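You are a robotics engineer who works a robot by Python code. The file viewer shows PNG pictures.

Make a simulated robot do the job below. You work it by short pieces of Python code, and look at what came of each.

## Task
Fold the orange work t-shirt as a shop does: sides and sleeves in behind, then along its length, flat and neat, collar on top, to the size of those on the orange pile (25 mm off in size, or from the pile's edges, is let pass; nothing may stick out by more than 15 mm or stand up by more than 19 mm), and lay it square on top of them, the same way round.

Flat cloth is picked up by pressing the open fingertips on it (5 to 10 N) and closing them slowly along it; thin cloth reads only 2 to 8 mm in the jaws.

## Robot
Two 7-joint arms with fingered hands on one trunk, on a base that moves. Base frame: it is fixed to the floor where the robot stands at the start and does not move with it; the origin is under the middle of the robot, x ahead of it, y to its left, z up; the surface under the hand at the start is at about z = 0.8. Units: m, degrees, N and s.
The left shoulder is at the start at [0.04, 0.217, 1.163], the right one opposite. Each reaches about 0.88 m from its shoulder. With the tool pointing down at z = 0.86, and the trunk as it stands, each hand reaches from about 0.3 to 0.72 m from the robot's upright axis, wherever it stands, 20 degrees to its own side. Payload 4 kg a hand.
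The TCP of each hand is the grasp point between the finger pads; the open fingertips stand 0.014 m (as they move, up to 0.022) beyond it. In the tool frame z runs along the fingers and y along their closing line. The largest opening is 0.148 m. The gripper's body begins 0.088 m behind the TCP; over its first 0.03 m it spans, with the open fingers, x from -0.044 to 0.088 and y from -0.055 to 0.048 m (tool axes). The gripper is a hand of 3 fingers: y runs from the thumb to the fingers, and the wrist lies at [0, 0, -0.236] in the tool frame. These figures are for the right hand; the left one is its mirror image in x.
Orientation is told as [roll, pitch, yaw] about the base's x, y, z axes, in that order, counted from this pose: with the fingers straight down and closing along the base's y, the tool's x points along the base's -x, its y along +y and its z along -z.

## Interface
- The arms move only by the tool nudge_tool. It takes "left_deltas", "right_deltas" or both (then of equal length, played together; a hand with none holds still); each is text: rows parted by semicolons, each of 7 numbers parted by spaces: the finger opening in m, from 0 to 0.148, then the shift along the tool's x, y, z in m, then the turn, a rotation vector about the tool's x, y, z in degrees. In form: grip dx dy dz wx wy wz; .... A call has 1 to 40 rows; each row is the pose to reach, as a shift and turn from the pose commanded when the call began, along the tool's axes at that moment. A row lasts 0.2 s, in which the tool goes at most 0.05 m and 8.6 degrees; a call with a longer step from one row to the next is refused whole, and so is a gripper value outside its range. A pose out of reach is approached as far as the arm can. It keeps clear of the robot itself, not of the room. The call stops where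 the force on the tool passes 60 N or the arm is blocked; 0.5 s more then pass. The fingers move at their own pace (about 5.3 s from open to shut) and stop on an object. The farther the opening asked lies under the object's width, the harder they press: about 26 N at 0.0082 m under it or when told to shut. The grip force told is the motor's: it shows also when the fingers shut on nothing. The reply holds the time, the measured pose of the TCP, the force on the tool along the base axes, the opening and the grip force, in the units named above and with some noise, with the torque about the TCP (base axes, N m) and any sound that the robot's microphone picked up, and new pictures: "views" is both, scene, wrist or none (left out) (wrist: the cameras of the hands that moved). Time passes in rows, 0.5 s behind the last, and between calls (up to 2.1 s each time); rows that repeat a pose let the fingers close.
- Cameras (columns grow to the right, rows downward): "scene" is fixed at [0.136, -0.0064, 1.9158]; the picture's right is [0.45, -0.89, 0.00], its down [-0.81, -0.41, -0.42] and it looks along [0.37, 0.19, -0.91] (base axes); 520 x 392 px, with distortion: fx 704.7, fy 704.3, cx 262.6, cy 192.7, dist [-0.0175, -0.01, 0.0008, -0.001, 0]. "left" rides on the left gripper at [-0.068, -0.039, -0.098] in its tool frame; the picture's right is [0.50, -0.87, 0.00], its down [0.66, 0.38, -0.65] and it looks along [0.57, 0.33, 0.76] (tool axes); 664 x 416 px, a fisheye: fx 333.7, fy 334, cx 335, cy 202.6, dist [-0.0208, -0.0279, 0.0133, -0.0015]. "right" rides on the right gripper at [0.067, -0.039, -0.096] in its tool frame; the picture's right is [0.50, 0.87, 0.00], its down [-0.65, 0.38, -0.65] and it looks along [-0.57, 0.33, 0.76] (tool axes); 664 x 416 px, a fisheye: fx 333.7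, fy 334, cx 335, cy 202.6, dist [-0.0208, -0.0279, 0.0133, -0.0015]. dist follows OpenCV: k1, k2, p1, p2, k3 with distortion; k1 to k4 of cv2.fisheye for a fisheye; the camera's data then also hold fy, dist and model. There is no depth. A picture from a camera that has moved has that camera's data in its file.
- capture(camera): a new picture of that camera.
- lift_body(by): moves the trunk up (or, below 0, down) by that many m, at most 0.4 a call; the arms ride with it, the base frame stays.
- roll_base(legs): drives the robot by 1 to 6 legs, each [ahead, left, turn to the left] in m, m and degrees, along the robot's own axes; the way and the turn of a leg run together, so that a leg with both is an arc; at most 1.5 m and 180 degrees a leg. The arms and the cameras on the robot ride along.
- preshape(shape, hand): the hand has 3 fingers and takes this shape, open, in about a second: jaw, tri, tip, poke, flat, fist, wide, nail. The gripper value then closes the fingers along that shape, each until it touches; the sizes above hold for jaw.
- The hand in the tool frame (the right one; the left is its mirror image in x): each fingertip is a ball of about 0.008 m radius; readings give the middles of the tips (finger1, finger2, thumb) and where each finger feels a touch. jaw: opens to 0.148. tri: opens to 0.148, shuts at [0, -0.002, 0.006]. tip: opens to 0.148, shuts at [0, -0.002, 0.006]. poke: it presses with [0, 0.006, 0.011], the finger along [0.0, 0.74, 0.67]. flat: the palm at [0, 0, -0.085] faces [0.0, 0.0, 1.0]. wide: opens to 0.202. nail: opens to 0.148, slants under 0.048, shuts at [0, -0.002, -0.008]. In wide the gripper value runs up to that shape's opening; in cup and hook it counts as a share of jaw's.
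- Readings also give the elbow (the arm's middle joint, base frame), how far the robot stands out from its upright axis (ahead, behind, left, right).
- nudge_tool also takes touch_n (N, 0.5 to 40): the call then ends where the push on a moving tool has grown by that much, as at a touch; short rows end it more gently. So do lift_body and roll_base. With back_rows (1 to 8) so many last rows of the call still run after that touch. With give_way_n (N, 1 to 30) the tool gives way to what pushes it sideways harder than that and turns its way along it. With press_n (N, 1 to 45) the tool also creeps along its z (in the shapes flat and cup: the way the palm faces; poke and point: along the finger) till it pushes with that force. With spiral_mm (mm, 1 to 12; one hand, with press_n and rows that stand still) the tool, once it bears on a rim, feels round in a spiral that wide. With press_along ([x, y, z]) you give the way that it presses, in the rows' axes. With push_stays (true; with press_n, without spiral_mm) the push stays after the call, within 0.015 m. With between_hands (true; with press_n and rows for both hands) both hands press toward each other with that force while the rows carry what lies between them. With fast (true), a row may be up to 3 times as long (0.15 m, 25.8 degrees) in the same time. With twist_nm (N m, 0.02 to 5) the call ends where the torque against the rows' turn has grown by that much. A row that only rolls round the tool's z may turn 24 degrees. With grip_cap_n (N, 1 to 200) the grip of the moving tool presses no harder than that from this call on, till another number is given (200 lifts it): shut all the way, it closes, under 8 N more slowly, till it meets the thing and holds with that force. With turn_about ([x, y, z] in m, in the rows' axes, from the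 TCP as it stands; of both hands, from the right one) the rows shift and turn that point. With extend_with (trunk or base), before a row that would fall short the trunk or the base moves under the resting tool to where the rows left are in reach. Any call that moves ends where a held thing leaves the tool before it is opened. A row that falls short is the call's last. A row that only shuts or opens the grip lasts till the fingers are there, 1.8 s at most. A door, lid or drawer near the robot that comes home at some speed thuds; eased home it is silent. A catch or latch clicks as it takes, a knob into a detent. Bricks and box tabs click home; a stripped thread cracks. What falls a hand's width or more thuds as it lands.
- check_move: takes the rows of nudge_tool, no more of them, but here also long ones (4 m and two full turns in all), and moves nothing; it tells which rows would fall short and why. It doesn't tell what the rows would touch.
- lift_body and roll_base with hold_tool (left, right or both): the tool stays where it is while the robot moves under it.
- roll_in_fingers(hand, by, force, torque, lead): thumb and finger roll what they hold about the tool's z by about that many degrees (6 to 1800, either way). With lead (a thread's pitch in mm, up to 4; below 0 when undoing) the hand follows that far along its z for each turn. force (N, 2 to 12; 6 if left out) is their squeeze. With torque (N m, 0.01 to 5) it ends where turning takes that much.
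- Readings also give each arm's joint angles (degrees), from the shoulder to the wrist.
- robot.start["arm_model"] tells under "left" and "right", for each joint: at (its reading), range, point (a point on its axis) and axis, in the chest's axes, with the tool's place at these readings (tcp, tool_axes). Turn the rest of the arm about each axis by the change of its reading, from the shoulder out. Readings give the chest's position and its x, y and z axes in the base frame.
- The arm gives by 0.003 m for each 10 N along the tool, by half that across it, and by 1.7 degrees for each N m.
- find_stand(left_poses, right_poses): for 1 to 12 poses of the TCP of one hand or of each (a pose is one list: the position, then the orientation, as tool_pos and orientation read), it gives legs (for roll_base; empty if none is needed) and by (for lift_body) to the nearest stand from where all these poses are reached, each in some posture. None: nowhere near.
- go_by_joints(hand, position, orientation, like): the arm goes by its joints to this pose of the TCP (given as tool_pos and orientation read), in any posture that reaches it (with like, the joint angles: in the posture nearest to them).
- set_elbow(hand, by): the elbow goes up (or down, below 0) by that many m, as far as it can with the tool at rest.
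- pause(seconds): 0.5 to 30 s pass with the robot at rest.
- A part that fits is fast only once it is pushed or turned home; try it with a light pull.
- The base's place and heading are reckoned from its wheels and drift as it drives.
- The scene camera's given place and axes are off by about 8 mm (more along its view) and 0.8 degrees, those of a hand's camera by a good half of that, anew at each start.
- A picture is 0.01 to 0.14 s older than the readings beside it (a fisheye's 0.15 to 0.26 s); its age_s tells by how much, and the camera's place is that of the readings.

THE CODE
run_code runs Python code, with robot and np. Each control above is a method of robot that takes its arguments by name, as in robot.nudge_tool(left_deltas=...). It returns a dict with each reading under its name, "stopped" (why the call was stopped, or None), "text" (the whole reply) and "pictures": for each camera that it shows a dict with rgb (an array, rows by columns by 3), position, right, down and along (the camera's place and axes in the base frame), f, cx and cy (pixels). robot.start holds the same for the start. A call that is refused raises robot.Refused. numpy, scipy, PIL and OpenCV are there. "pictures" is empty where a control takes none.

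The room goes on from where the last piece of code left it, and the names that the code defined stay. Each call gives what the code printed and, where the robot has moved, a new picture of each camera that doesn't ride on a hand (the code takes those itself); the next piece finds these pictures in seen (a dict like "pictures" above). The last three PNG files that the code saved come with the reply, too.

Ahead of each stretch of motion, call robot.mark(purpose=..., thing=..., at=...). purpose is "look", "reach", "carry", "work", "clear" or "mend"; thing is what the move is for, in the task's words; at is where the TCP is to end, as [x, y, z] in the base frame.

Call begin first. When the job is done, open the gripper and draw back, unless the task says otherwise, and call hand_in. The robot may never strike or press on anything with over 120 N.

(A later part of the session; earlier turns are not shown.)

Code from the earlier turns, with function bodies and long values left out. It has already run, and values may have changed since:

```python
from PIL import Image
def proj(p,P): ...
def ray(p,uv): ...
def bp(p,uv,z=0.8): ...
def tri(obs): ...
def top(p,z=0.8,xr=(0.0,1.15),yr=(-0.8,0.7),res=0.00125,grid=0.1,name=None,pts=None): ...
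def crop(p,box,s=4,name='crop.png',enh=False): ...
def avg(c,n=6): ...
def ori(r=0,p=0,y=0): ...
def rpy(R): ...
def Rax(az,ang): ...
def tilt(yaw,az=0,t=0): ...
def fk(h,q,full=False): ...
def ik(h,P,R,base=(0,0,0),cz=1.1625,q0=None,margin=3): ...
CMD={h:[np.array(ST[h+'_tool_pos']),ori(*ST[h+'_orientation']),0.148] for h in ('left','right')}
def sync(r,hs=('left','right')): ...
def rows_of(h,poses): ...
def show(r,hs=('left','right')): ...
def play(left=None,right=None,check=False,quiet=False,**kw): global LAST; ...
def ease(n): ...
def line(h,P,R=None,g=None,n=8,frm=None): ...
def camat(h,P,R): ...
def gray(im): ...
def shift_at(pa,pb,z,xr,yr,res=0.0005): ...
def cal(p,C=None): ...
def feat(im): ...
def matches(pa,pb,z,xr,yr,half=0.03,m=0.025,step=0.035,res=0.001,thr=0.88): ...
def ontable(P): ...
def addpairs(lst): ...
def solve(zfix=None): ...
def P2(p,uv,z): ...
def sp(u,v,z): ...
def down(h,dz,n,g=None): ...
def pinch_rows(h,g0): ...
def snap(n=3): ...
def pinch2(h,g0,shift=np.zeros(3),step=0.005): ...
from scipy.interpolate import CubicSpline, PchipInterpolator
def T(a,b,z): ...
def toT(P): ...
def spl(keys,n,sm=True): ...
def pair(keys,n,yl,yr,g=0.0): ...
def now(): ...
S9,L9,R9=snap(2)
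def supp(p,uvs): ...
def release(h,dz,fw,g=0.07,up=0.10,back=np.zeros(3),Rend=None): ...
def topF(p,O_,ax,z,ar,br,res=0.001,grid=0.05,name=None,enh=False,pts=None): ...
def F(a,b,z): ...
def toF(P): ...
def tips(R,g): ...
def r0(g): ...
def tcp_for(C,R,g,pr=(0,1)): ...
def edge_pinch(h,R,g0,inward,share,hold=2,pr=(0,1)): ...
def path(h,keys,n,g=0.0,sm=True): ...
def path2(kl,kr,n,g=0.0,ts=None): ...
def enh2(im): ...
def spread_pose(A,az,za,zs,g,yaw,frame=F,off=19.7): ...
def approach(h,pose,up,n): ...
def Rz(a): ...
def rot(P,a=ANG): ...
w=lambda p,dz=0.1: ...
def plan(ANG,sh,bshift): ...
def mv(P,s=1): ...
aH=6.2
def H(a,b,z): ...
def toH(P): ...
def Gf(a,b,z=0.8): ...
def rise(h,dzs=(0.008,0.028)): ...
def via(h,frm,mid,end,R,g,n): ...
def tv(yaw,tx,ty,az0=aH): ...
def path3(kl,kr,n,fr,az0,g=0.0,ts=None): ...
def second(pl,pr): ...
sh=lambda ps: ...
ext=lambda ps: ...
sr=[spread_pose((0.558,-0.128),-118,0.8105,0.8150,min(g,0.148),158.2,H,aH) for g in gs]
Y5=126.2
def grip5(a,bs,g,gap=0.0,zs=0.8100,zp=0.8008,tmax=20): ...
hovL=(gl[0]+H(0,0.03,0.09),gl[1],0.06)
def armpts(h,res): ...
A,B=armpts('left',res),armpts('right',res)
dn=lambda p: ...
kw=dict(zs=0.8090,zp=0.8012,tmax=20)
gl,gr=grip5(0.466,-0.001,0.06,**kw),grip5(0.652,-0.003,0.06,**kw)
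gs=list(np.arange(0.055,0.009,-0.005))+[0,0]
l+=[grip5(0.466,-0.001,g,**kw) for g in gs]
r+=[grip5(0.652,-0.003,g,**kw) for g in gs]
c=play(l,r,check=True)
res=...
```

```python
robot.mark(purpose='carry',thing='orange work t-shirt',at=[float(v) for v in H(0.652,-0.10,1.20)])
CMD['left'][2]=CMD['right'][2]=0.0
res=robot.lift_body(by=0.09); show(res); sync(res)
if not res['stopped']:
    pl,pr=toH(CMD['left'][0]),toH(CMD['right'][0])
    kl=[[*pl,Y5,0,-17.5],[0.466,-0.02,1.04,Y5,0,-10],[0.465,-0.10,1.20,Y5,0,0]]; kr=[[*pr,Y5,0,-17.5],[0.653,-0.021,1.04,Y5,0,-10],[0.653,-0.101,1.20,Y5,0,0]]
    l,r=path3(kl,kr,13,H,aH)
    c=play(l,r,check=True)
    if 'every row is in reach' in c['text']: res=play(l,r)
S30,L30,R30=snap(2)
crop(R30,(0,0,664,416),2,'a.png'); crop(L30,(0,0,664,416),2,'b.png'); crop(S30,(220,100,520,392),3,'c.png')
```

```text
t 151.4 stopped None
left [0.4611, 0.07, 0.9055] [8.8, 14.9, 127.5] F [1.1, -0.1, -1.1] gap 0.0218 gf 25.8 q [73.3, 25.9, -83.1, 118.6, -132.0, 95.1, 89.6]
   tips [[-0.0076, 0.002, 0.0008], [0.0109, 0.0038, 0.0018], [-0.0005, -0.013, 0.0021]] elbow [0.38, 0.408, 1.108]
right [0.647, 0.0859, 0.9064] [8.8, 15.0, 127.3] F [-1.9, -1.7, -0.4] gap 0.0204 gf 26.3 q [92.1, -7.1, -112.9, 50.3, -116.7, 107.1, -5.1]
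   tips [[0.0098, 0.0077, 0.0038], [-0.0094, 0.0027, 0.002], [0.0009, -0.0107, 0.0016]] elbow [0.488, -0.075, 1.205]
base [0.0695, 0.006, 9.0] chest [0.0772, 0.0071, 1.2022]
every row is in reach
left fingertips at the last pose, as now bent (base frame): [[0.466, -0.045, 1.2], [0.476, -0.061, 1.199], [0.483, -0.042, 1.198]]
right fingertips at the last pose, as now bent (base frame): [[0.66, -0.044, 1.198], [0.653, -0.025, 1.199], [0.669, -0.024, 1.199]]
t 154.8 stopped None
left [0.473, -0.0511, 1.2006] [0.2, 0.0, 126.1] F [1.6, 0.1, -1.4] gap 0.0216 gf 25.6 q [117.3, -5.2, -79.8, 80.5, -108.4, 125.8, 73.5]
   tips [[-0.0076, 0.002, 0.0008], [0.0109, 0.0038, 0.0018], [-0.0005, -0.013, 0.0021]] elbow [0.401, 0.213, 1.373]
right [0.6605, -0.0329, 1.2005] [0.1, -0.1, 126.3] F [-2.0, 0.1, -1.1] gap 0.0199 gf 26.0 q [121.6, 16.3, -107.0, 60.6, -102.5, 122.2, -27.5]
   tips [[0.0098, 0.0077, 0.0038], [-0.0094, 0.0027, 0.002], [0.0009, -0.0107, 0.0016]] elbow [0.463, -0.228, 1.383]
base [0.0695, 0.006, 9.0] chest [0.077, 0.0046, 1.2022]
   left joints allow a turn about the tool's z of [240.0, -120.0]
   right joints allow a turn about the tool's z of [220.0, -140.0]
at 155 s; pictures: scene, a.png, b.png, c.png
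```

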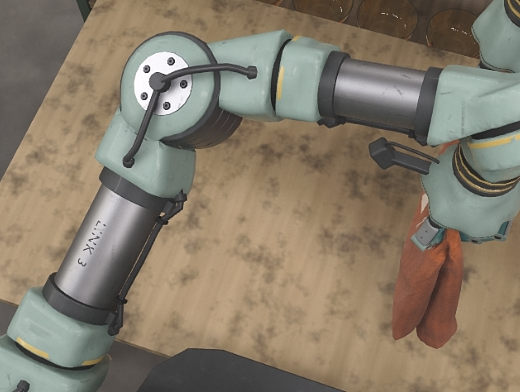

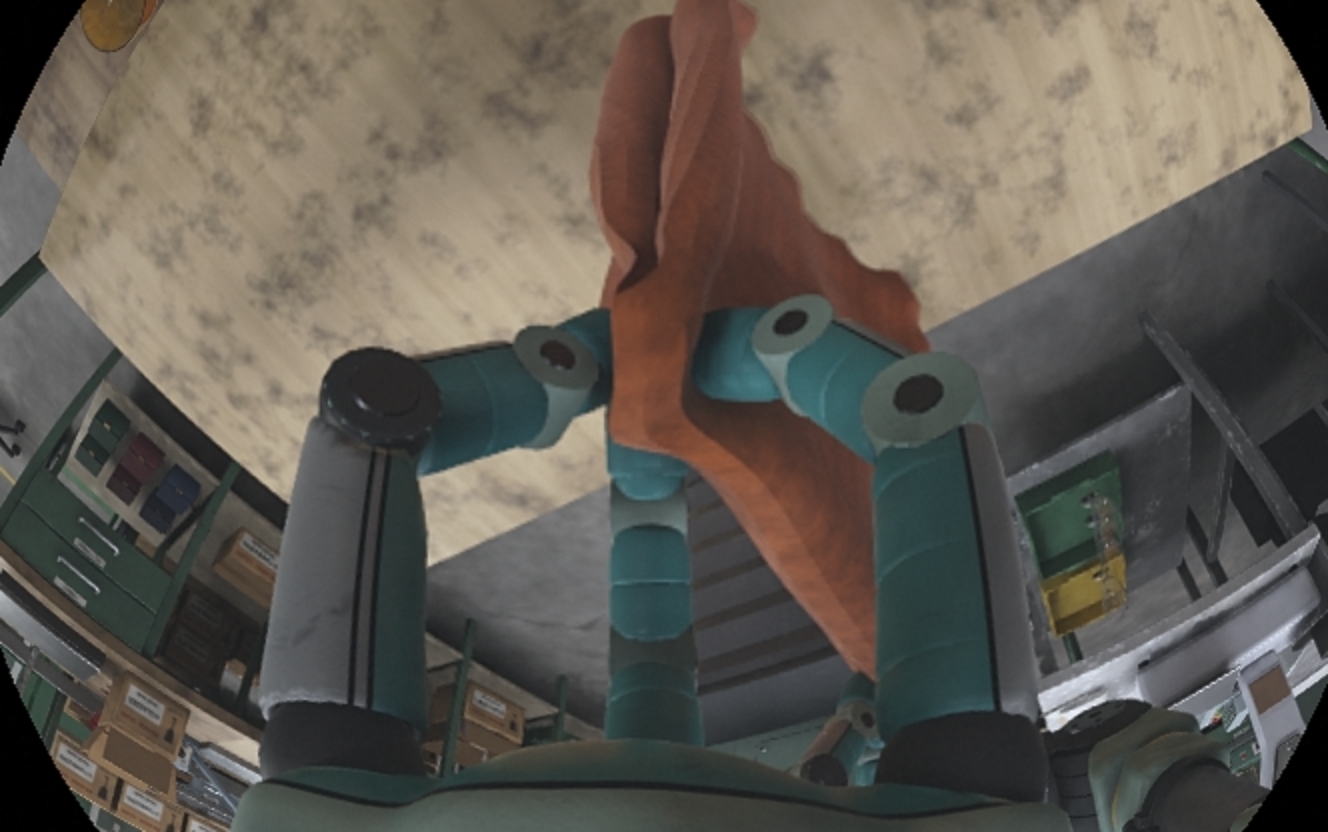

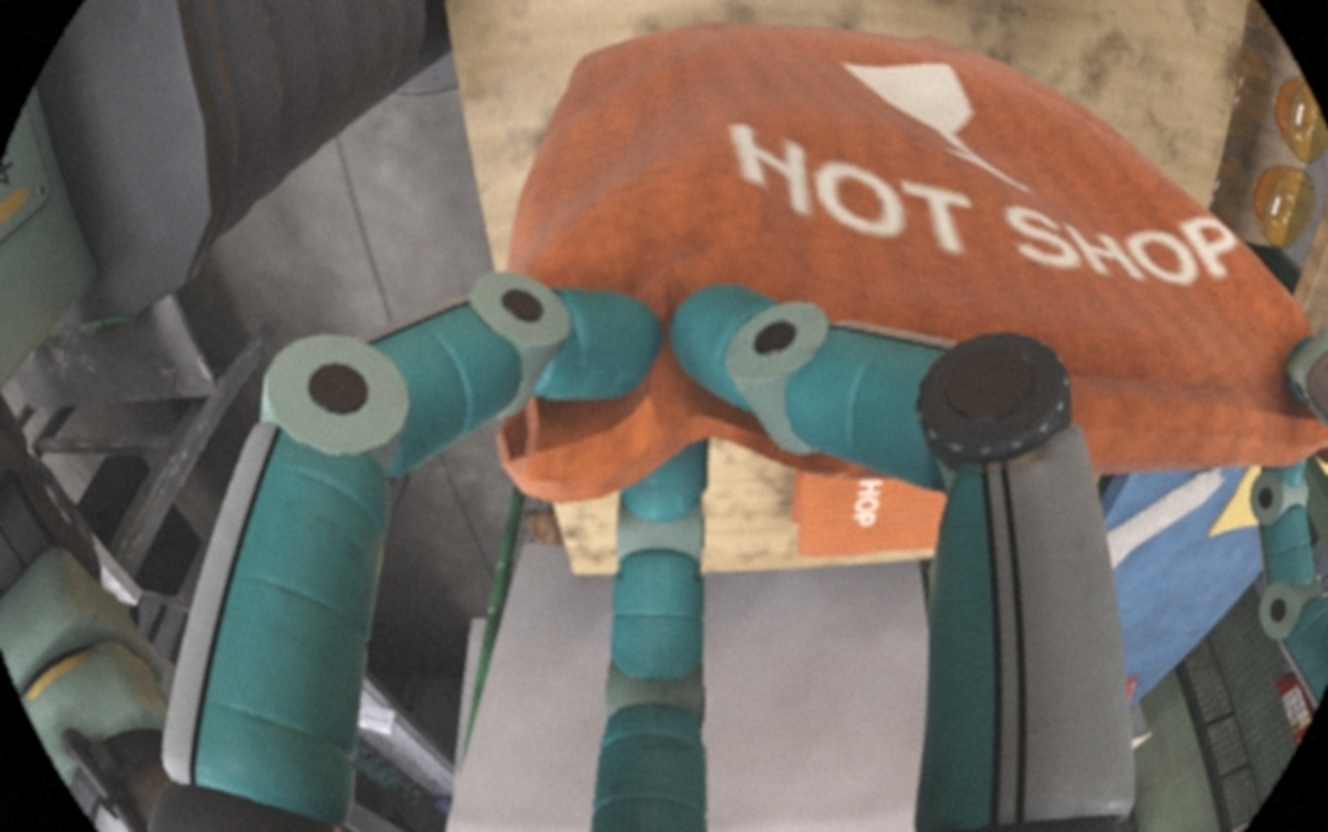

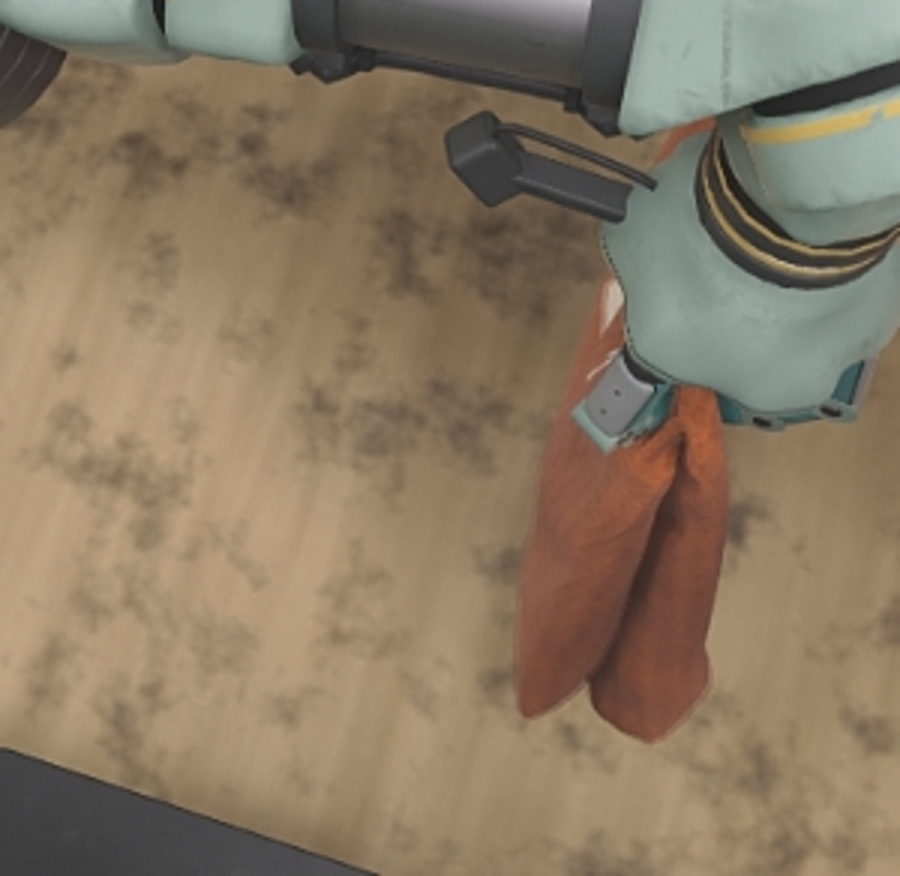

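```python
a=topF(R9,(0,0),8.7,0.0,(-1.0,0.6),(-1.4,0.4),0.003,0.2,enh=True)
b=topF(R30,(0,0),8.7,0.0,(-1.0,0.6),(-1.4,0.4),0.003,0.2,enh=True)
c_=topF(L30,(0,0),8.7,0.0,(-1.0,0.6),(-1.4,0.4),0.003,0.2)
Image.fromarray(np.hstack([a,b,c_])).save('a.png')
R30=avg('right',6); R30['cam']='right'
crop(R30,(280,0,480,200),5,'b.png',True)
print('cart foot',toT(P2(R9,(990,207),0.0)))
X,e=tri([(cal(R9),np.array((1150,452))/2),(cal(R30),np.array((1040,697))/2)]); print('cart corner',toT(X),e)
```

```text
cart foot [-0.67614567 -0.2109436   0.        ]
cart corner [-0.6478469  -0.17709986  0.86611618] [array([ 0.6, -1.7]), array([-1.,  1.])]
at 157 s; pictures: a.png, b.png
```

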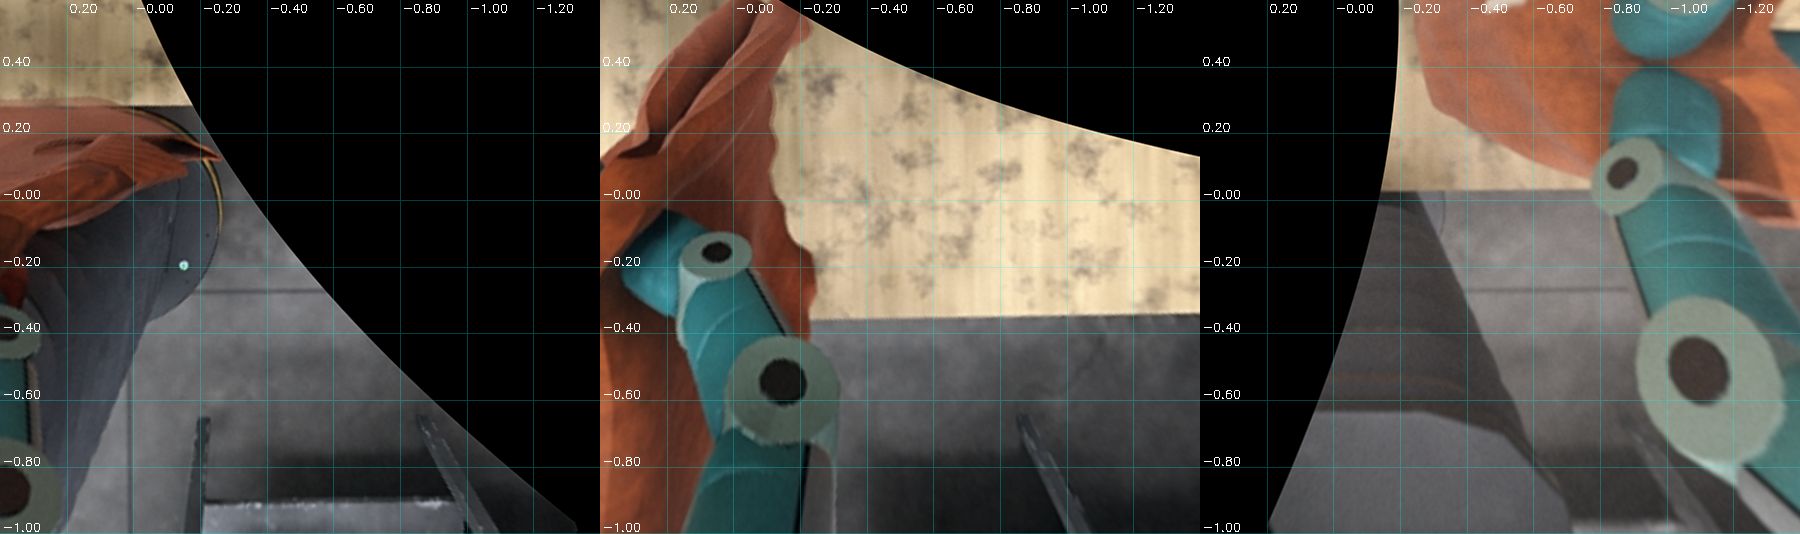

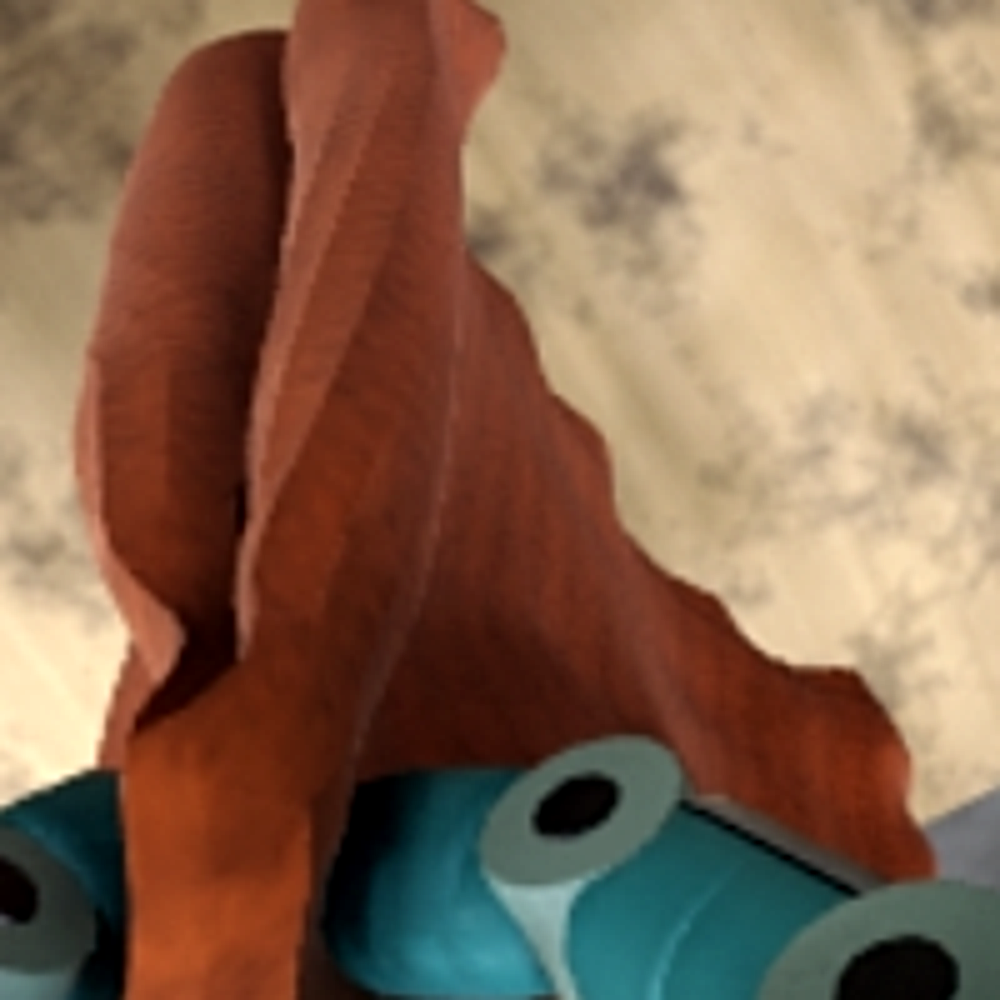

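```python
def duo(keys,n,ts=None,g=0.0):
    "keys: cx,cy,z (table frame), azimuth the print faces (base), separation, tilt of the fingers toward that azimuth"
    keys=np.array(keys,float)
    if ts is None:
        ts=np.r_[0,np.cumsum(np.linalg.norm(np.diff(keys[:,:3],axis=0),axis=1)+0.002*np.abs(np.diff(keys[:,3]))+0.002*np.abs(np.diff(keys[:,5])))]; ts/=ts[-1]
    l=[];r=[]
    for cx,cy,z,az,s,t in PchipInterpolator(ts,keys)(np.minimum(ease(n),1)):
        lf=Rz(az)@[0,1.,0]; R=tilt(az+30,az,t); C=T(cx,cy,z)
        l.append((C+lf*s/2,R,g)); r.append((C-lf*s/2,R,g))
    return l,r
def now2(t):
    pl,pr=CMD['left'][0],CMD['right'][0]; d=pl-pr
    return [*toT((pl+pr)/2),np.degrees(np.arctan2(d[1],d[0]))-90,np.hypot(d[0],d[1]),t]
k0=now2(0); k0[3]%=360; print(k0)
l,r=duo([k0,[0.56,-0.06,1.215,55,0.187,10],[0.56,-0.005,1.225,9.6,0.187,28]],16)
c=play(l,r,check=True)
if 'every row is in reach' in c['text']:
    robot.mark(purpose='carry',thing='orange work t-shirt',at=[float(v) for v in T(0.61,-0.63,0.875)])
    res=play(l,r)
    S31,L31,R31=snap(3)
    crop(R31,(0,0,664,416),2,'a.png'); crop(L31,(0,0,664,416),2,'b.png'); crop(S31,(180,60,520,392),3,'c.png')
```

```text
[np.float64(0.5540842074340423), np.float64(-0.12478758380619955), np.float64(1.1999999999999997), np.float64(95.89523808957892), np.float64(0.1880026595556562), 0]
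every row is in reach
left fingertips at the last pose, as now bent (base frame): [[0.543, 0.177, 1.228], [0.53, 0.167, 1.219], [0.547, 0.161, 1.227]]
right fingertips at the last pose, as now bent (base frame): [[0.56, -0.013, 1.217], [0.576, -0.006, 1.227], [0.577, -0.022, 1.227]]
t 160.4 stopped None
left [0.5386, 0.1708, 1.2261] [-15.0, -24.0, 42.6] F [-0.3, -0.3, -1.7] gap 0.0196 gf 26.0 q [127.0, 27.9, -92.8, 110.3, -116.7, 107.6, -11.9]
   tips [[-0.0058, 0.0012, 0.0008], [0.0135, 0.0035, 0.0028], [0.0002, -0.0116, 0.0036]] elbow [0.32, 0.41, 1.407]
right [0.5701, -0.014, 1.2259] [-14.9, -24.0, 42.8] F [-0.9, -1.1, 0.1] gap 0.0196 gf 25.9 q [120.8, 29.1, -84.6, 110.5, -124.7, 116.8, 102.1]
   tips [[0.0112, 0.0049, 0.003], [-0.0094, 0.0027, 0.002], [0.0009, -0.0107, 0.0016]] elbow [0.45, -0.307, 1.379]
base [0.0695, 0.006, 9.0] chest [0.0761, 0.006, 1.2044]
   left joints allow a turn about the tool's z of [160.0, -210.0]
   right joints allow a turn about the tool's z of [100.0, -280.0]
at 161 s; pictures: scene, a.png, b.png, c.png
```

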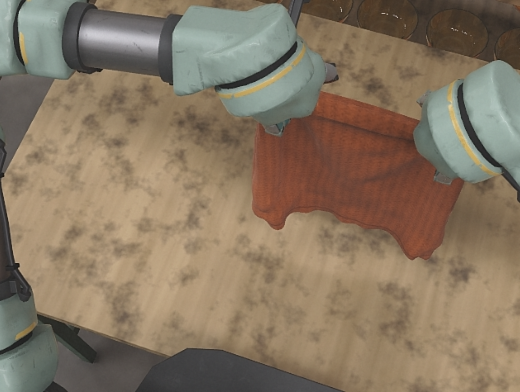

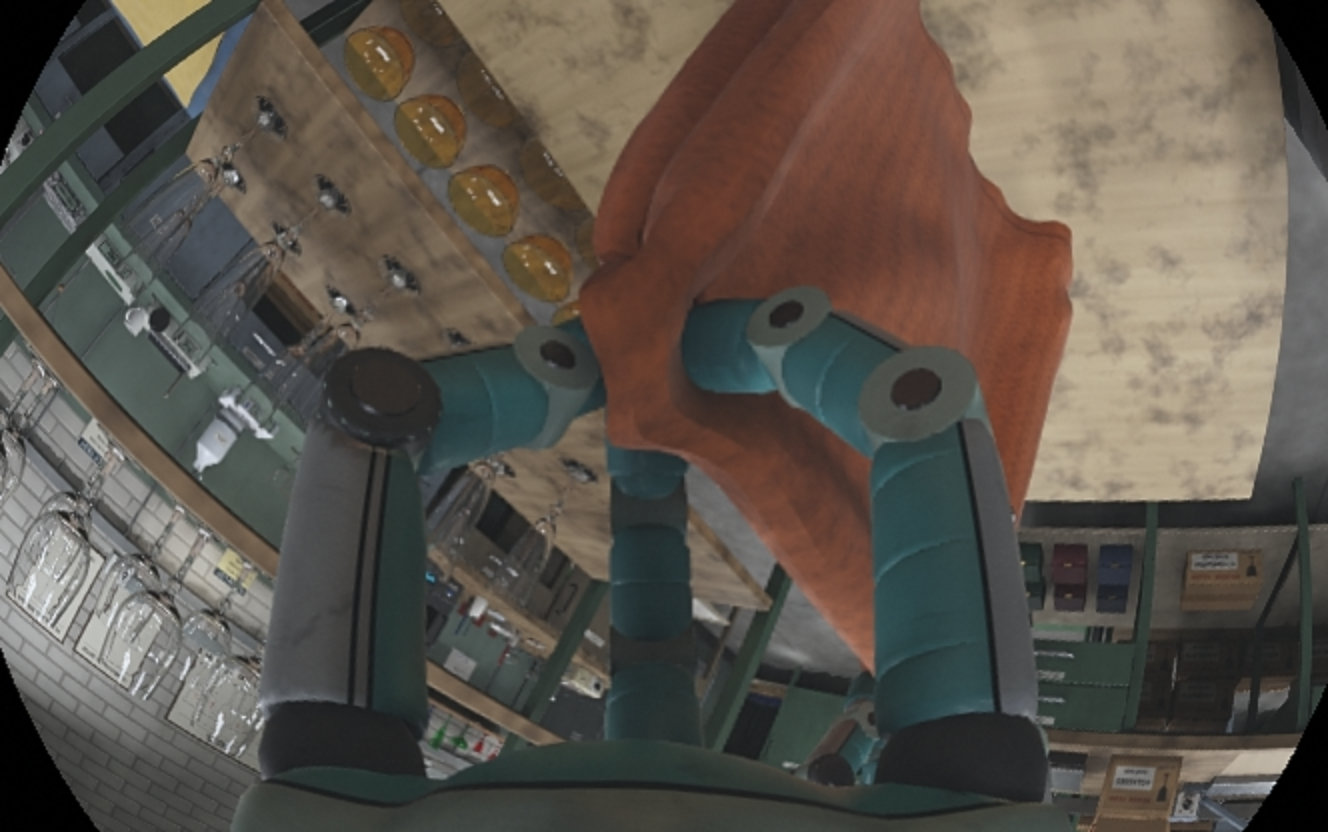

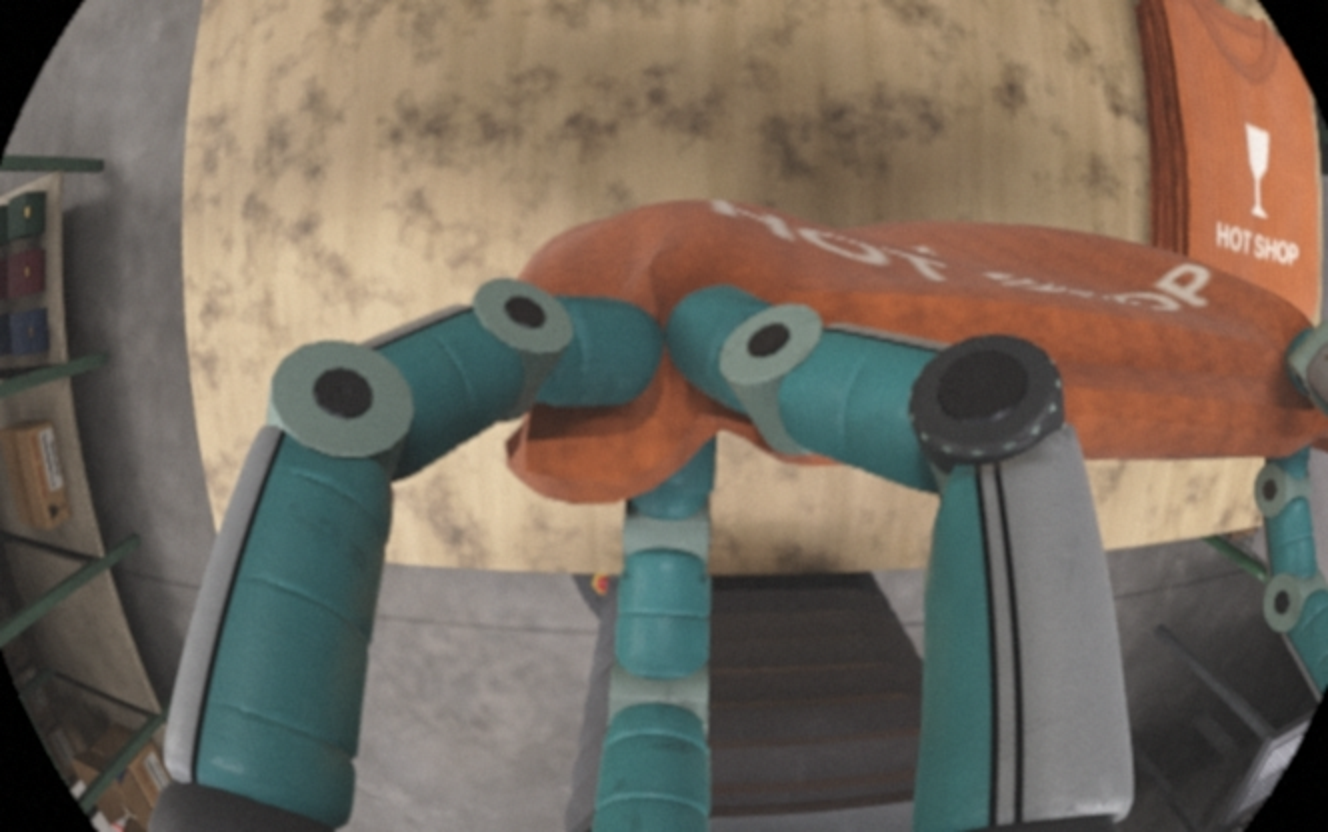

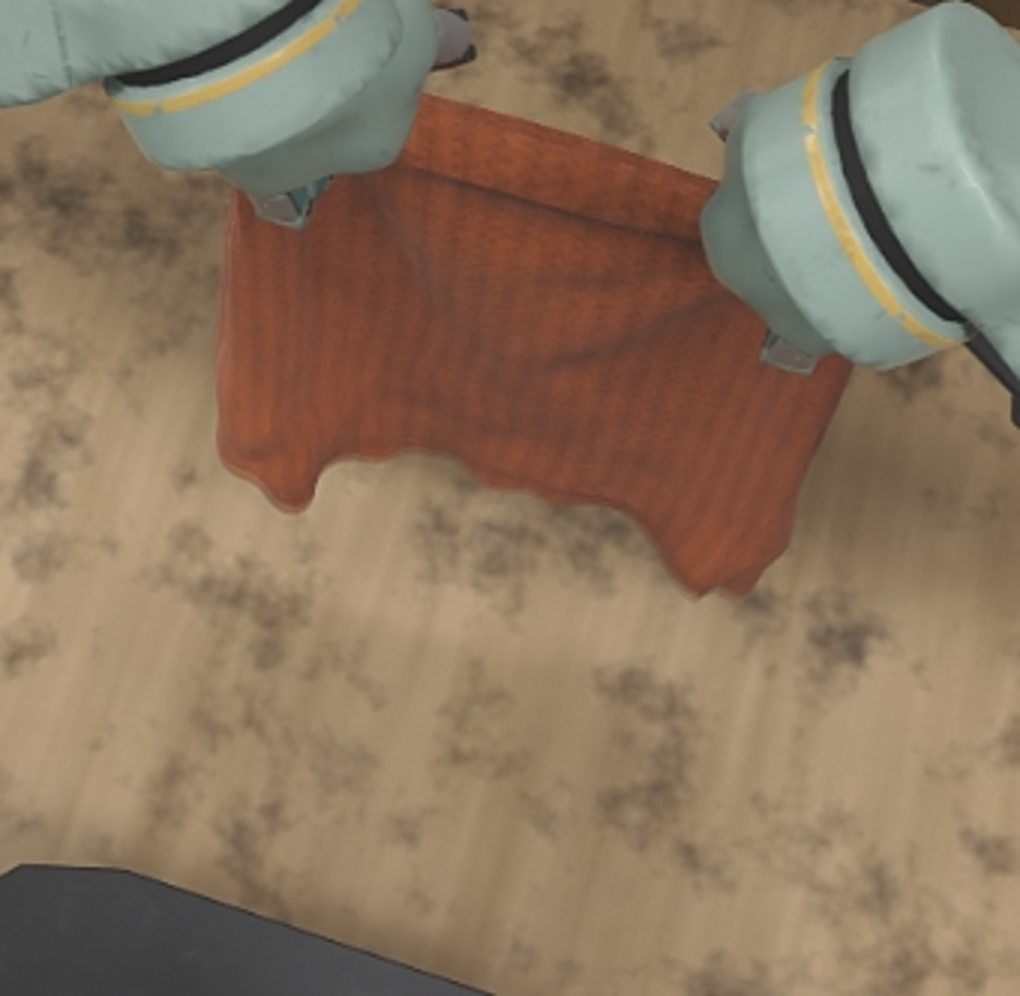

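```python
X,e=tri([(cal(S31),(277.3,230.0)),(cal(R31),(533,114))]); print('hem bulge',toT(X).round(3),e)
for uv in [(218,455),(292,512),(420,452),(600,505),(700,598),(745,597),(790,545)]: print(toT(bp(cal(S31),(uv[0]/3+180,uv[1]/3+60),X[2])[0]).round(3))
for uv in [(385,563),(740,574),(1110,550)]: print('edge',toT(P2(L31,uv,0.8005)).round(3))
res=robot.roll_base(legs=[[-0.002,-0.53,0]]); show(res); sync(res); print(toT([*res['robot x, y, heading'][:2],0]))
S32,L32,R32=snap(3)
crop(R32,(0,0,664,416),2,'a.png'); crop(L32,(0,0,664,416),2,'b.png')
topF(L32,(0,0),8.7,0.846,(0.28,1.05),(-0.85,-0.25),0.0007,name='c.png');
```

```text
hem bulge [0.503 0.076 0.927] [array([-0.2, -1.2]), array([ 1. , -0.9])]
[0.518 0.119 0.927]
[0.501 0.075 0.927]
[0.552 0.024 0.927]
[ 0.553 -0.069  0.927]
[ 0.521 -0.127  0.927]
[ 0.529 -0.148  0.927]
[ 0.562 -0.163  0.927]
edge [0.294 0.355 0.8  ]
edge [0.299 0.016 0.8  ]
edge [ 0.3   -0.398  0.8  ]
t 165.0 stopped None
left [0.6222, -0.3374, 1.2258] [-15.1, -23.9, 43.3] F [-0.1, -1.1, -1.4] gap 0.0196 gf 26.0 q [127.0, 27.9, -92.8, 110.3, -116.7, 107.6, -11.8]
   tips [[-0.0058, 0.0012, 0.0008], [0.0135, 0.0035, 0.0028], [0.0002, -0.0116, 0.0036]] elbow [0.402, -0.102, 1.407]
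right [0.6556, -0.5219, 1.2259] [-14.9, -23.9, 43.5] F [-0.7, -1.0, 0.1] gap 0.0196 gf 25.6 q [120.8, 29.0, -84.6, 110.5, -124.6, 116.8, 102.0]
   tips [[0.0112, 0.0049, 0.003], [-0.0094, 0.0027, 0.002], [0.0009, -0.0107, 0.0016]] elbow [0.539, -0.818, 1.379]
base [0.159, -0.5081, 9.8] chest [0.1616, -0.5072, 1.2044]
[ 0.08031491 -0.52630421  0.        ]
at 166 s; pictures: scene, a.png, b.png, c.png
```

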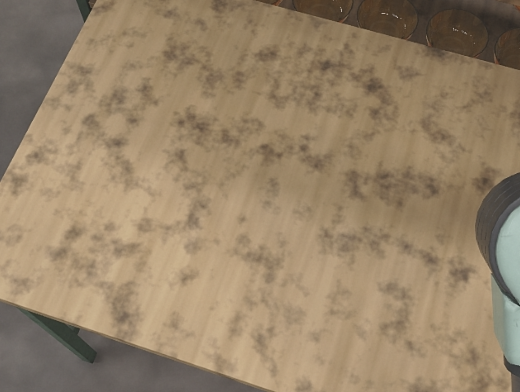

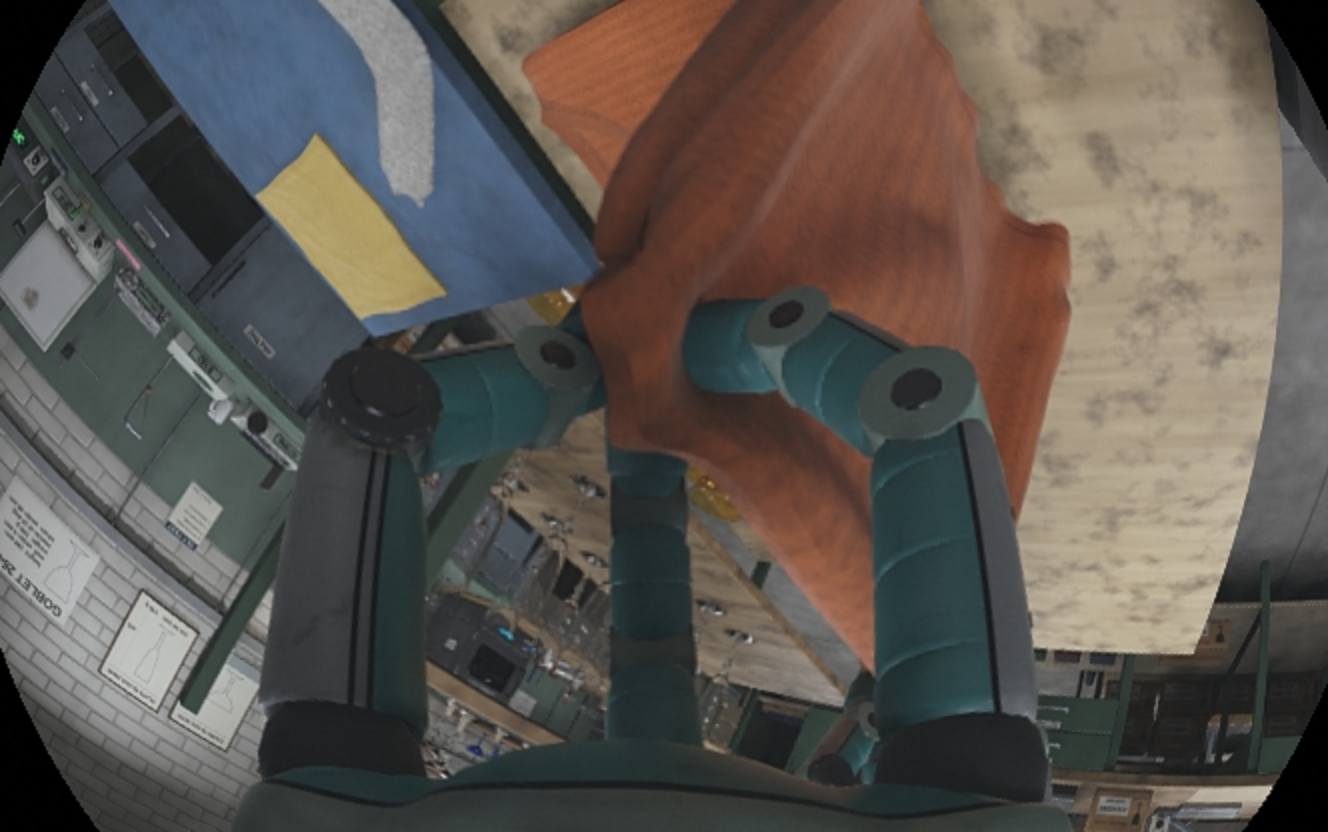

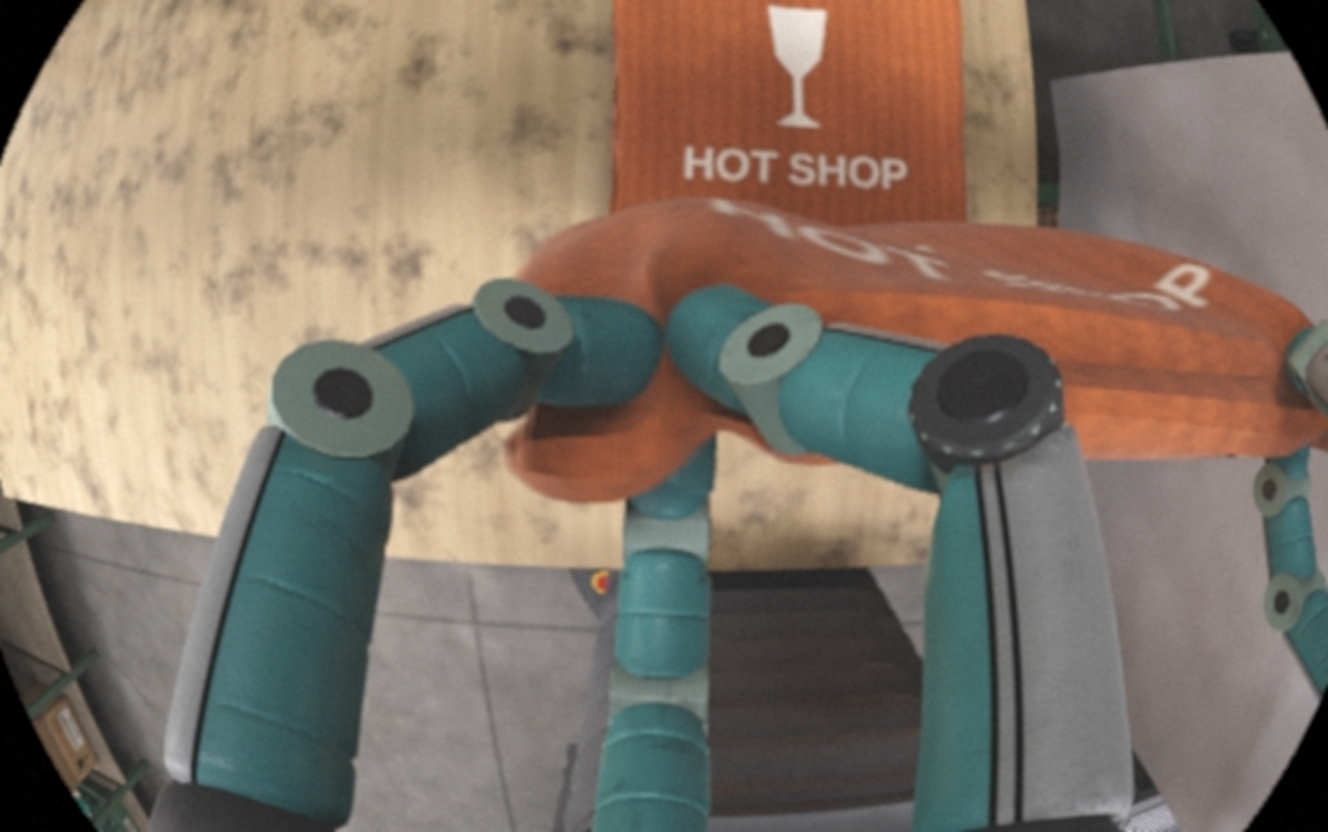

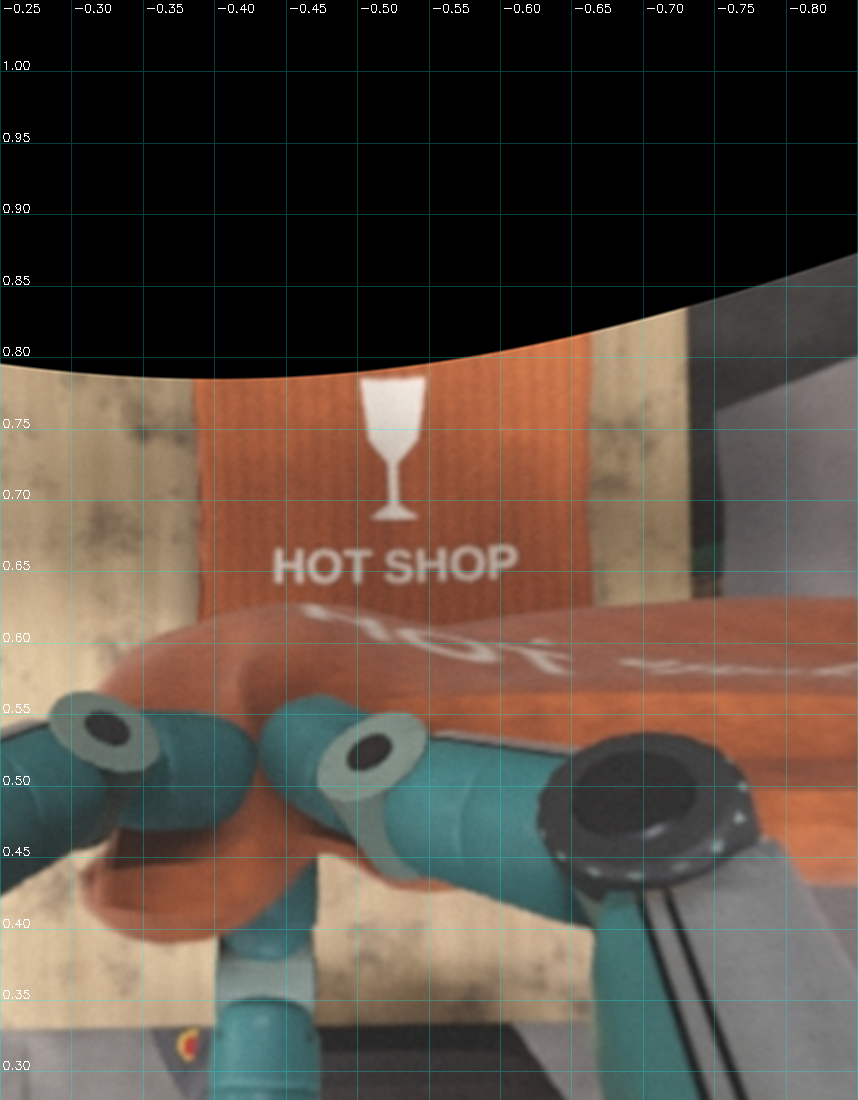

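```python
print(now2(28))
print(CMD)
```

```text
[np.float64(0.5665595328628502), np.float64(-0.5213469365232992), np.float64(1.2258499999999999), np.float64(10.261115500193057), np.float64(0.18749882666299547), 28]
{'left': [array([ 0.6222, -0.3374,  1.2258]), array([[-0.66536912, -0.58532883,  0.46332935],
       [-0.62701214,  0.77502678,  0.0786719 ],
       [-0.40514159, -0.23816728, -0.88268717]]), 0.0], 'right': [array([ 0.6556, -0.5219,  1.2259]), array([[-0.66317639, -0.58964338,  0.46099648],
       [-0.62933089,  0.77269391,  0.08298645],
       [-0.40514159, -0.23508467, -0.88351315]]), 0.0]}
at 166 s; pictures: none, as the robot has not moved
```

```python
S33,L33,R33=snap(3)
from PIL import Image
for nm,p in (('S33',S33),('L33',L33),('R33',R33)):
    im=Image.fromarray(np.clip(p['rgb'],0,255).astype(np.uint8)); im=im.resize((im.width*2,im.height*2),Image.LANCZOS); im.save(nm+'.png')
k0=now2(28)
for cx,z,t in ((0.95,1.2,75),(0.96,1.2,70),(0.96,1.2,65),(0.97,1.18,75)):
    l,r=duo([k0,[cx,-0.522,z,9.6,0.187,t]],20)
    print(cx,z,t); res=play(l,r,check=True)
```

```text
0.95 1.2 75
every row is in reach
left fingertips at the last pose, as now bent (base frame): [[1.004, -0.277, 1.204], [1.003, -0.286, 1.188], [1.009, -0.292, 1.206]]
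right fingertips at the last pose, as now bent (base frame): [[1.034, -0.467, 1.188], [1.036, -0.459, 1.206], [1.039, -0.474, 1.205]]
0.96 1.2 70
every row is in reach
left fingertips at the last pose, as now bent (base frame): [[1.014, -0.276, 1.204], [1.012, -0.285, 1.188], [1.019, -0.29, 1.205]]
right fingertips at the last pose, as now bent (base frame): [[1.043, -0.465, 1.188], [1.047, -0.457, 1.206], [1.049, -0.473, 1.205]]
0.96 1.2 65
left hand would fall short: row 20 (row 20: the arm is stretched; short by 0.003 m and 0.0 degrees; the last pose is in reach with the trunk moved by 0.05 m; with extend_with the robot looks for a place from which the rows are in reach)
left fingertips at the last pose, as now bent (base frame): [[1.014, -0.275, 1.204], [1.01, -0.285, 1.188], [1.019, -0.29, 1.205]]
right fingertips at the last pose, as now bent (base frame): [[1.042, -0.466, 1.188], [1.047, -0.457, 1.206], [1.049, -0.473, 1.205]]
0.97 1.18 75
every row is in reach
left fingertips at the last pose, as now bent (base frame): [[1.023, -0.274, 1.185], [1.023, -0.283, 1.168], [1.028, -0.289, 1.186]]
right fingertips at the last pose, as now bent (base frame): [[1.054, -0.464, 1.168], [1.056, -0.456, 1.187], [1.059, -0.471, 1.185]]
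at 167 s; pictures: scene, S33.png, L33.png, R33.png
```

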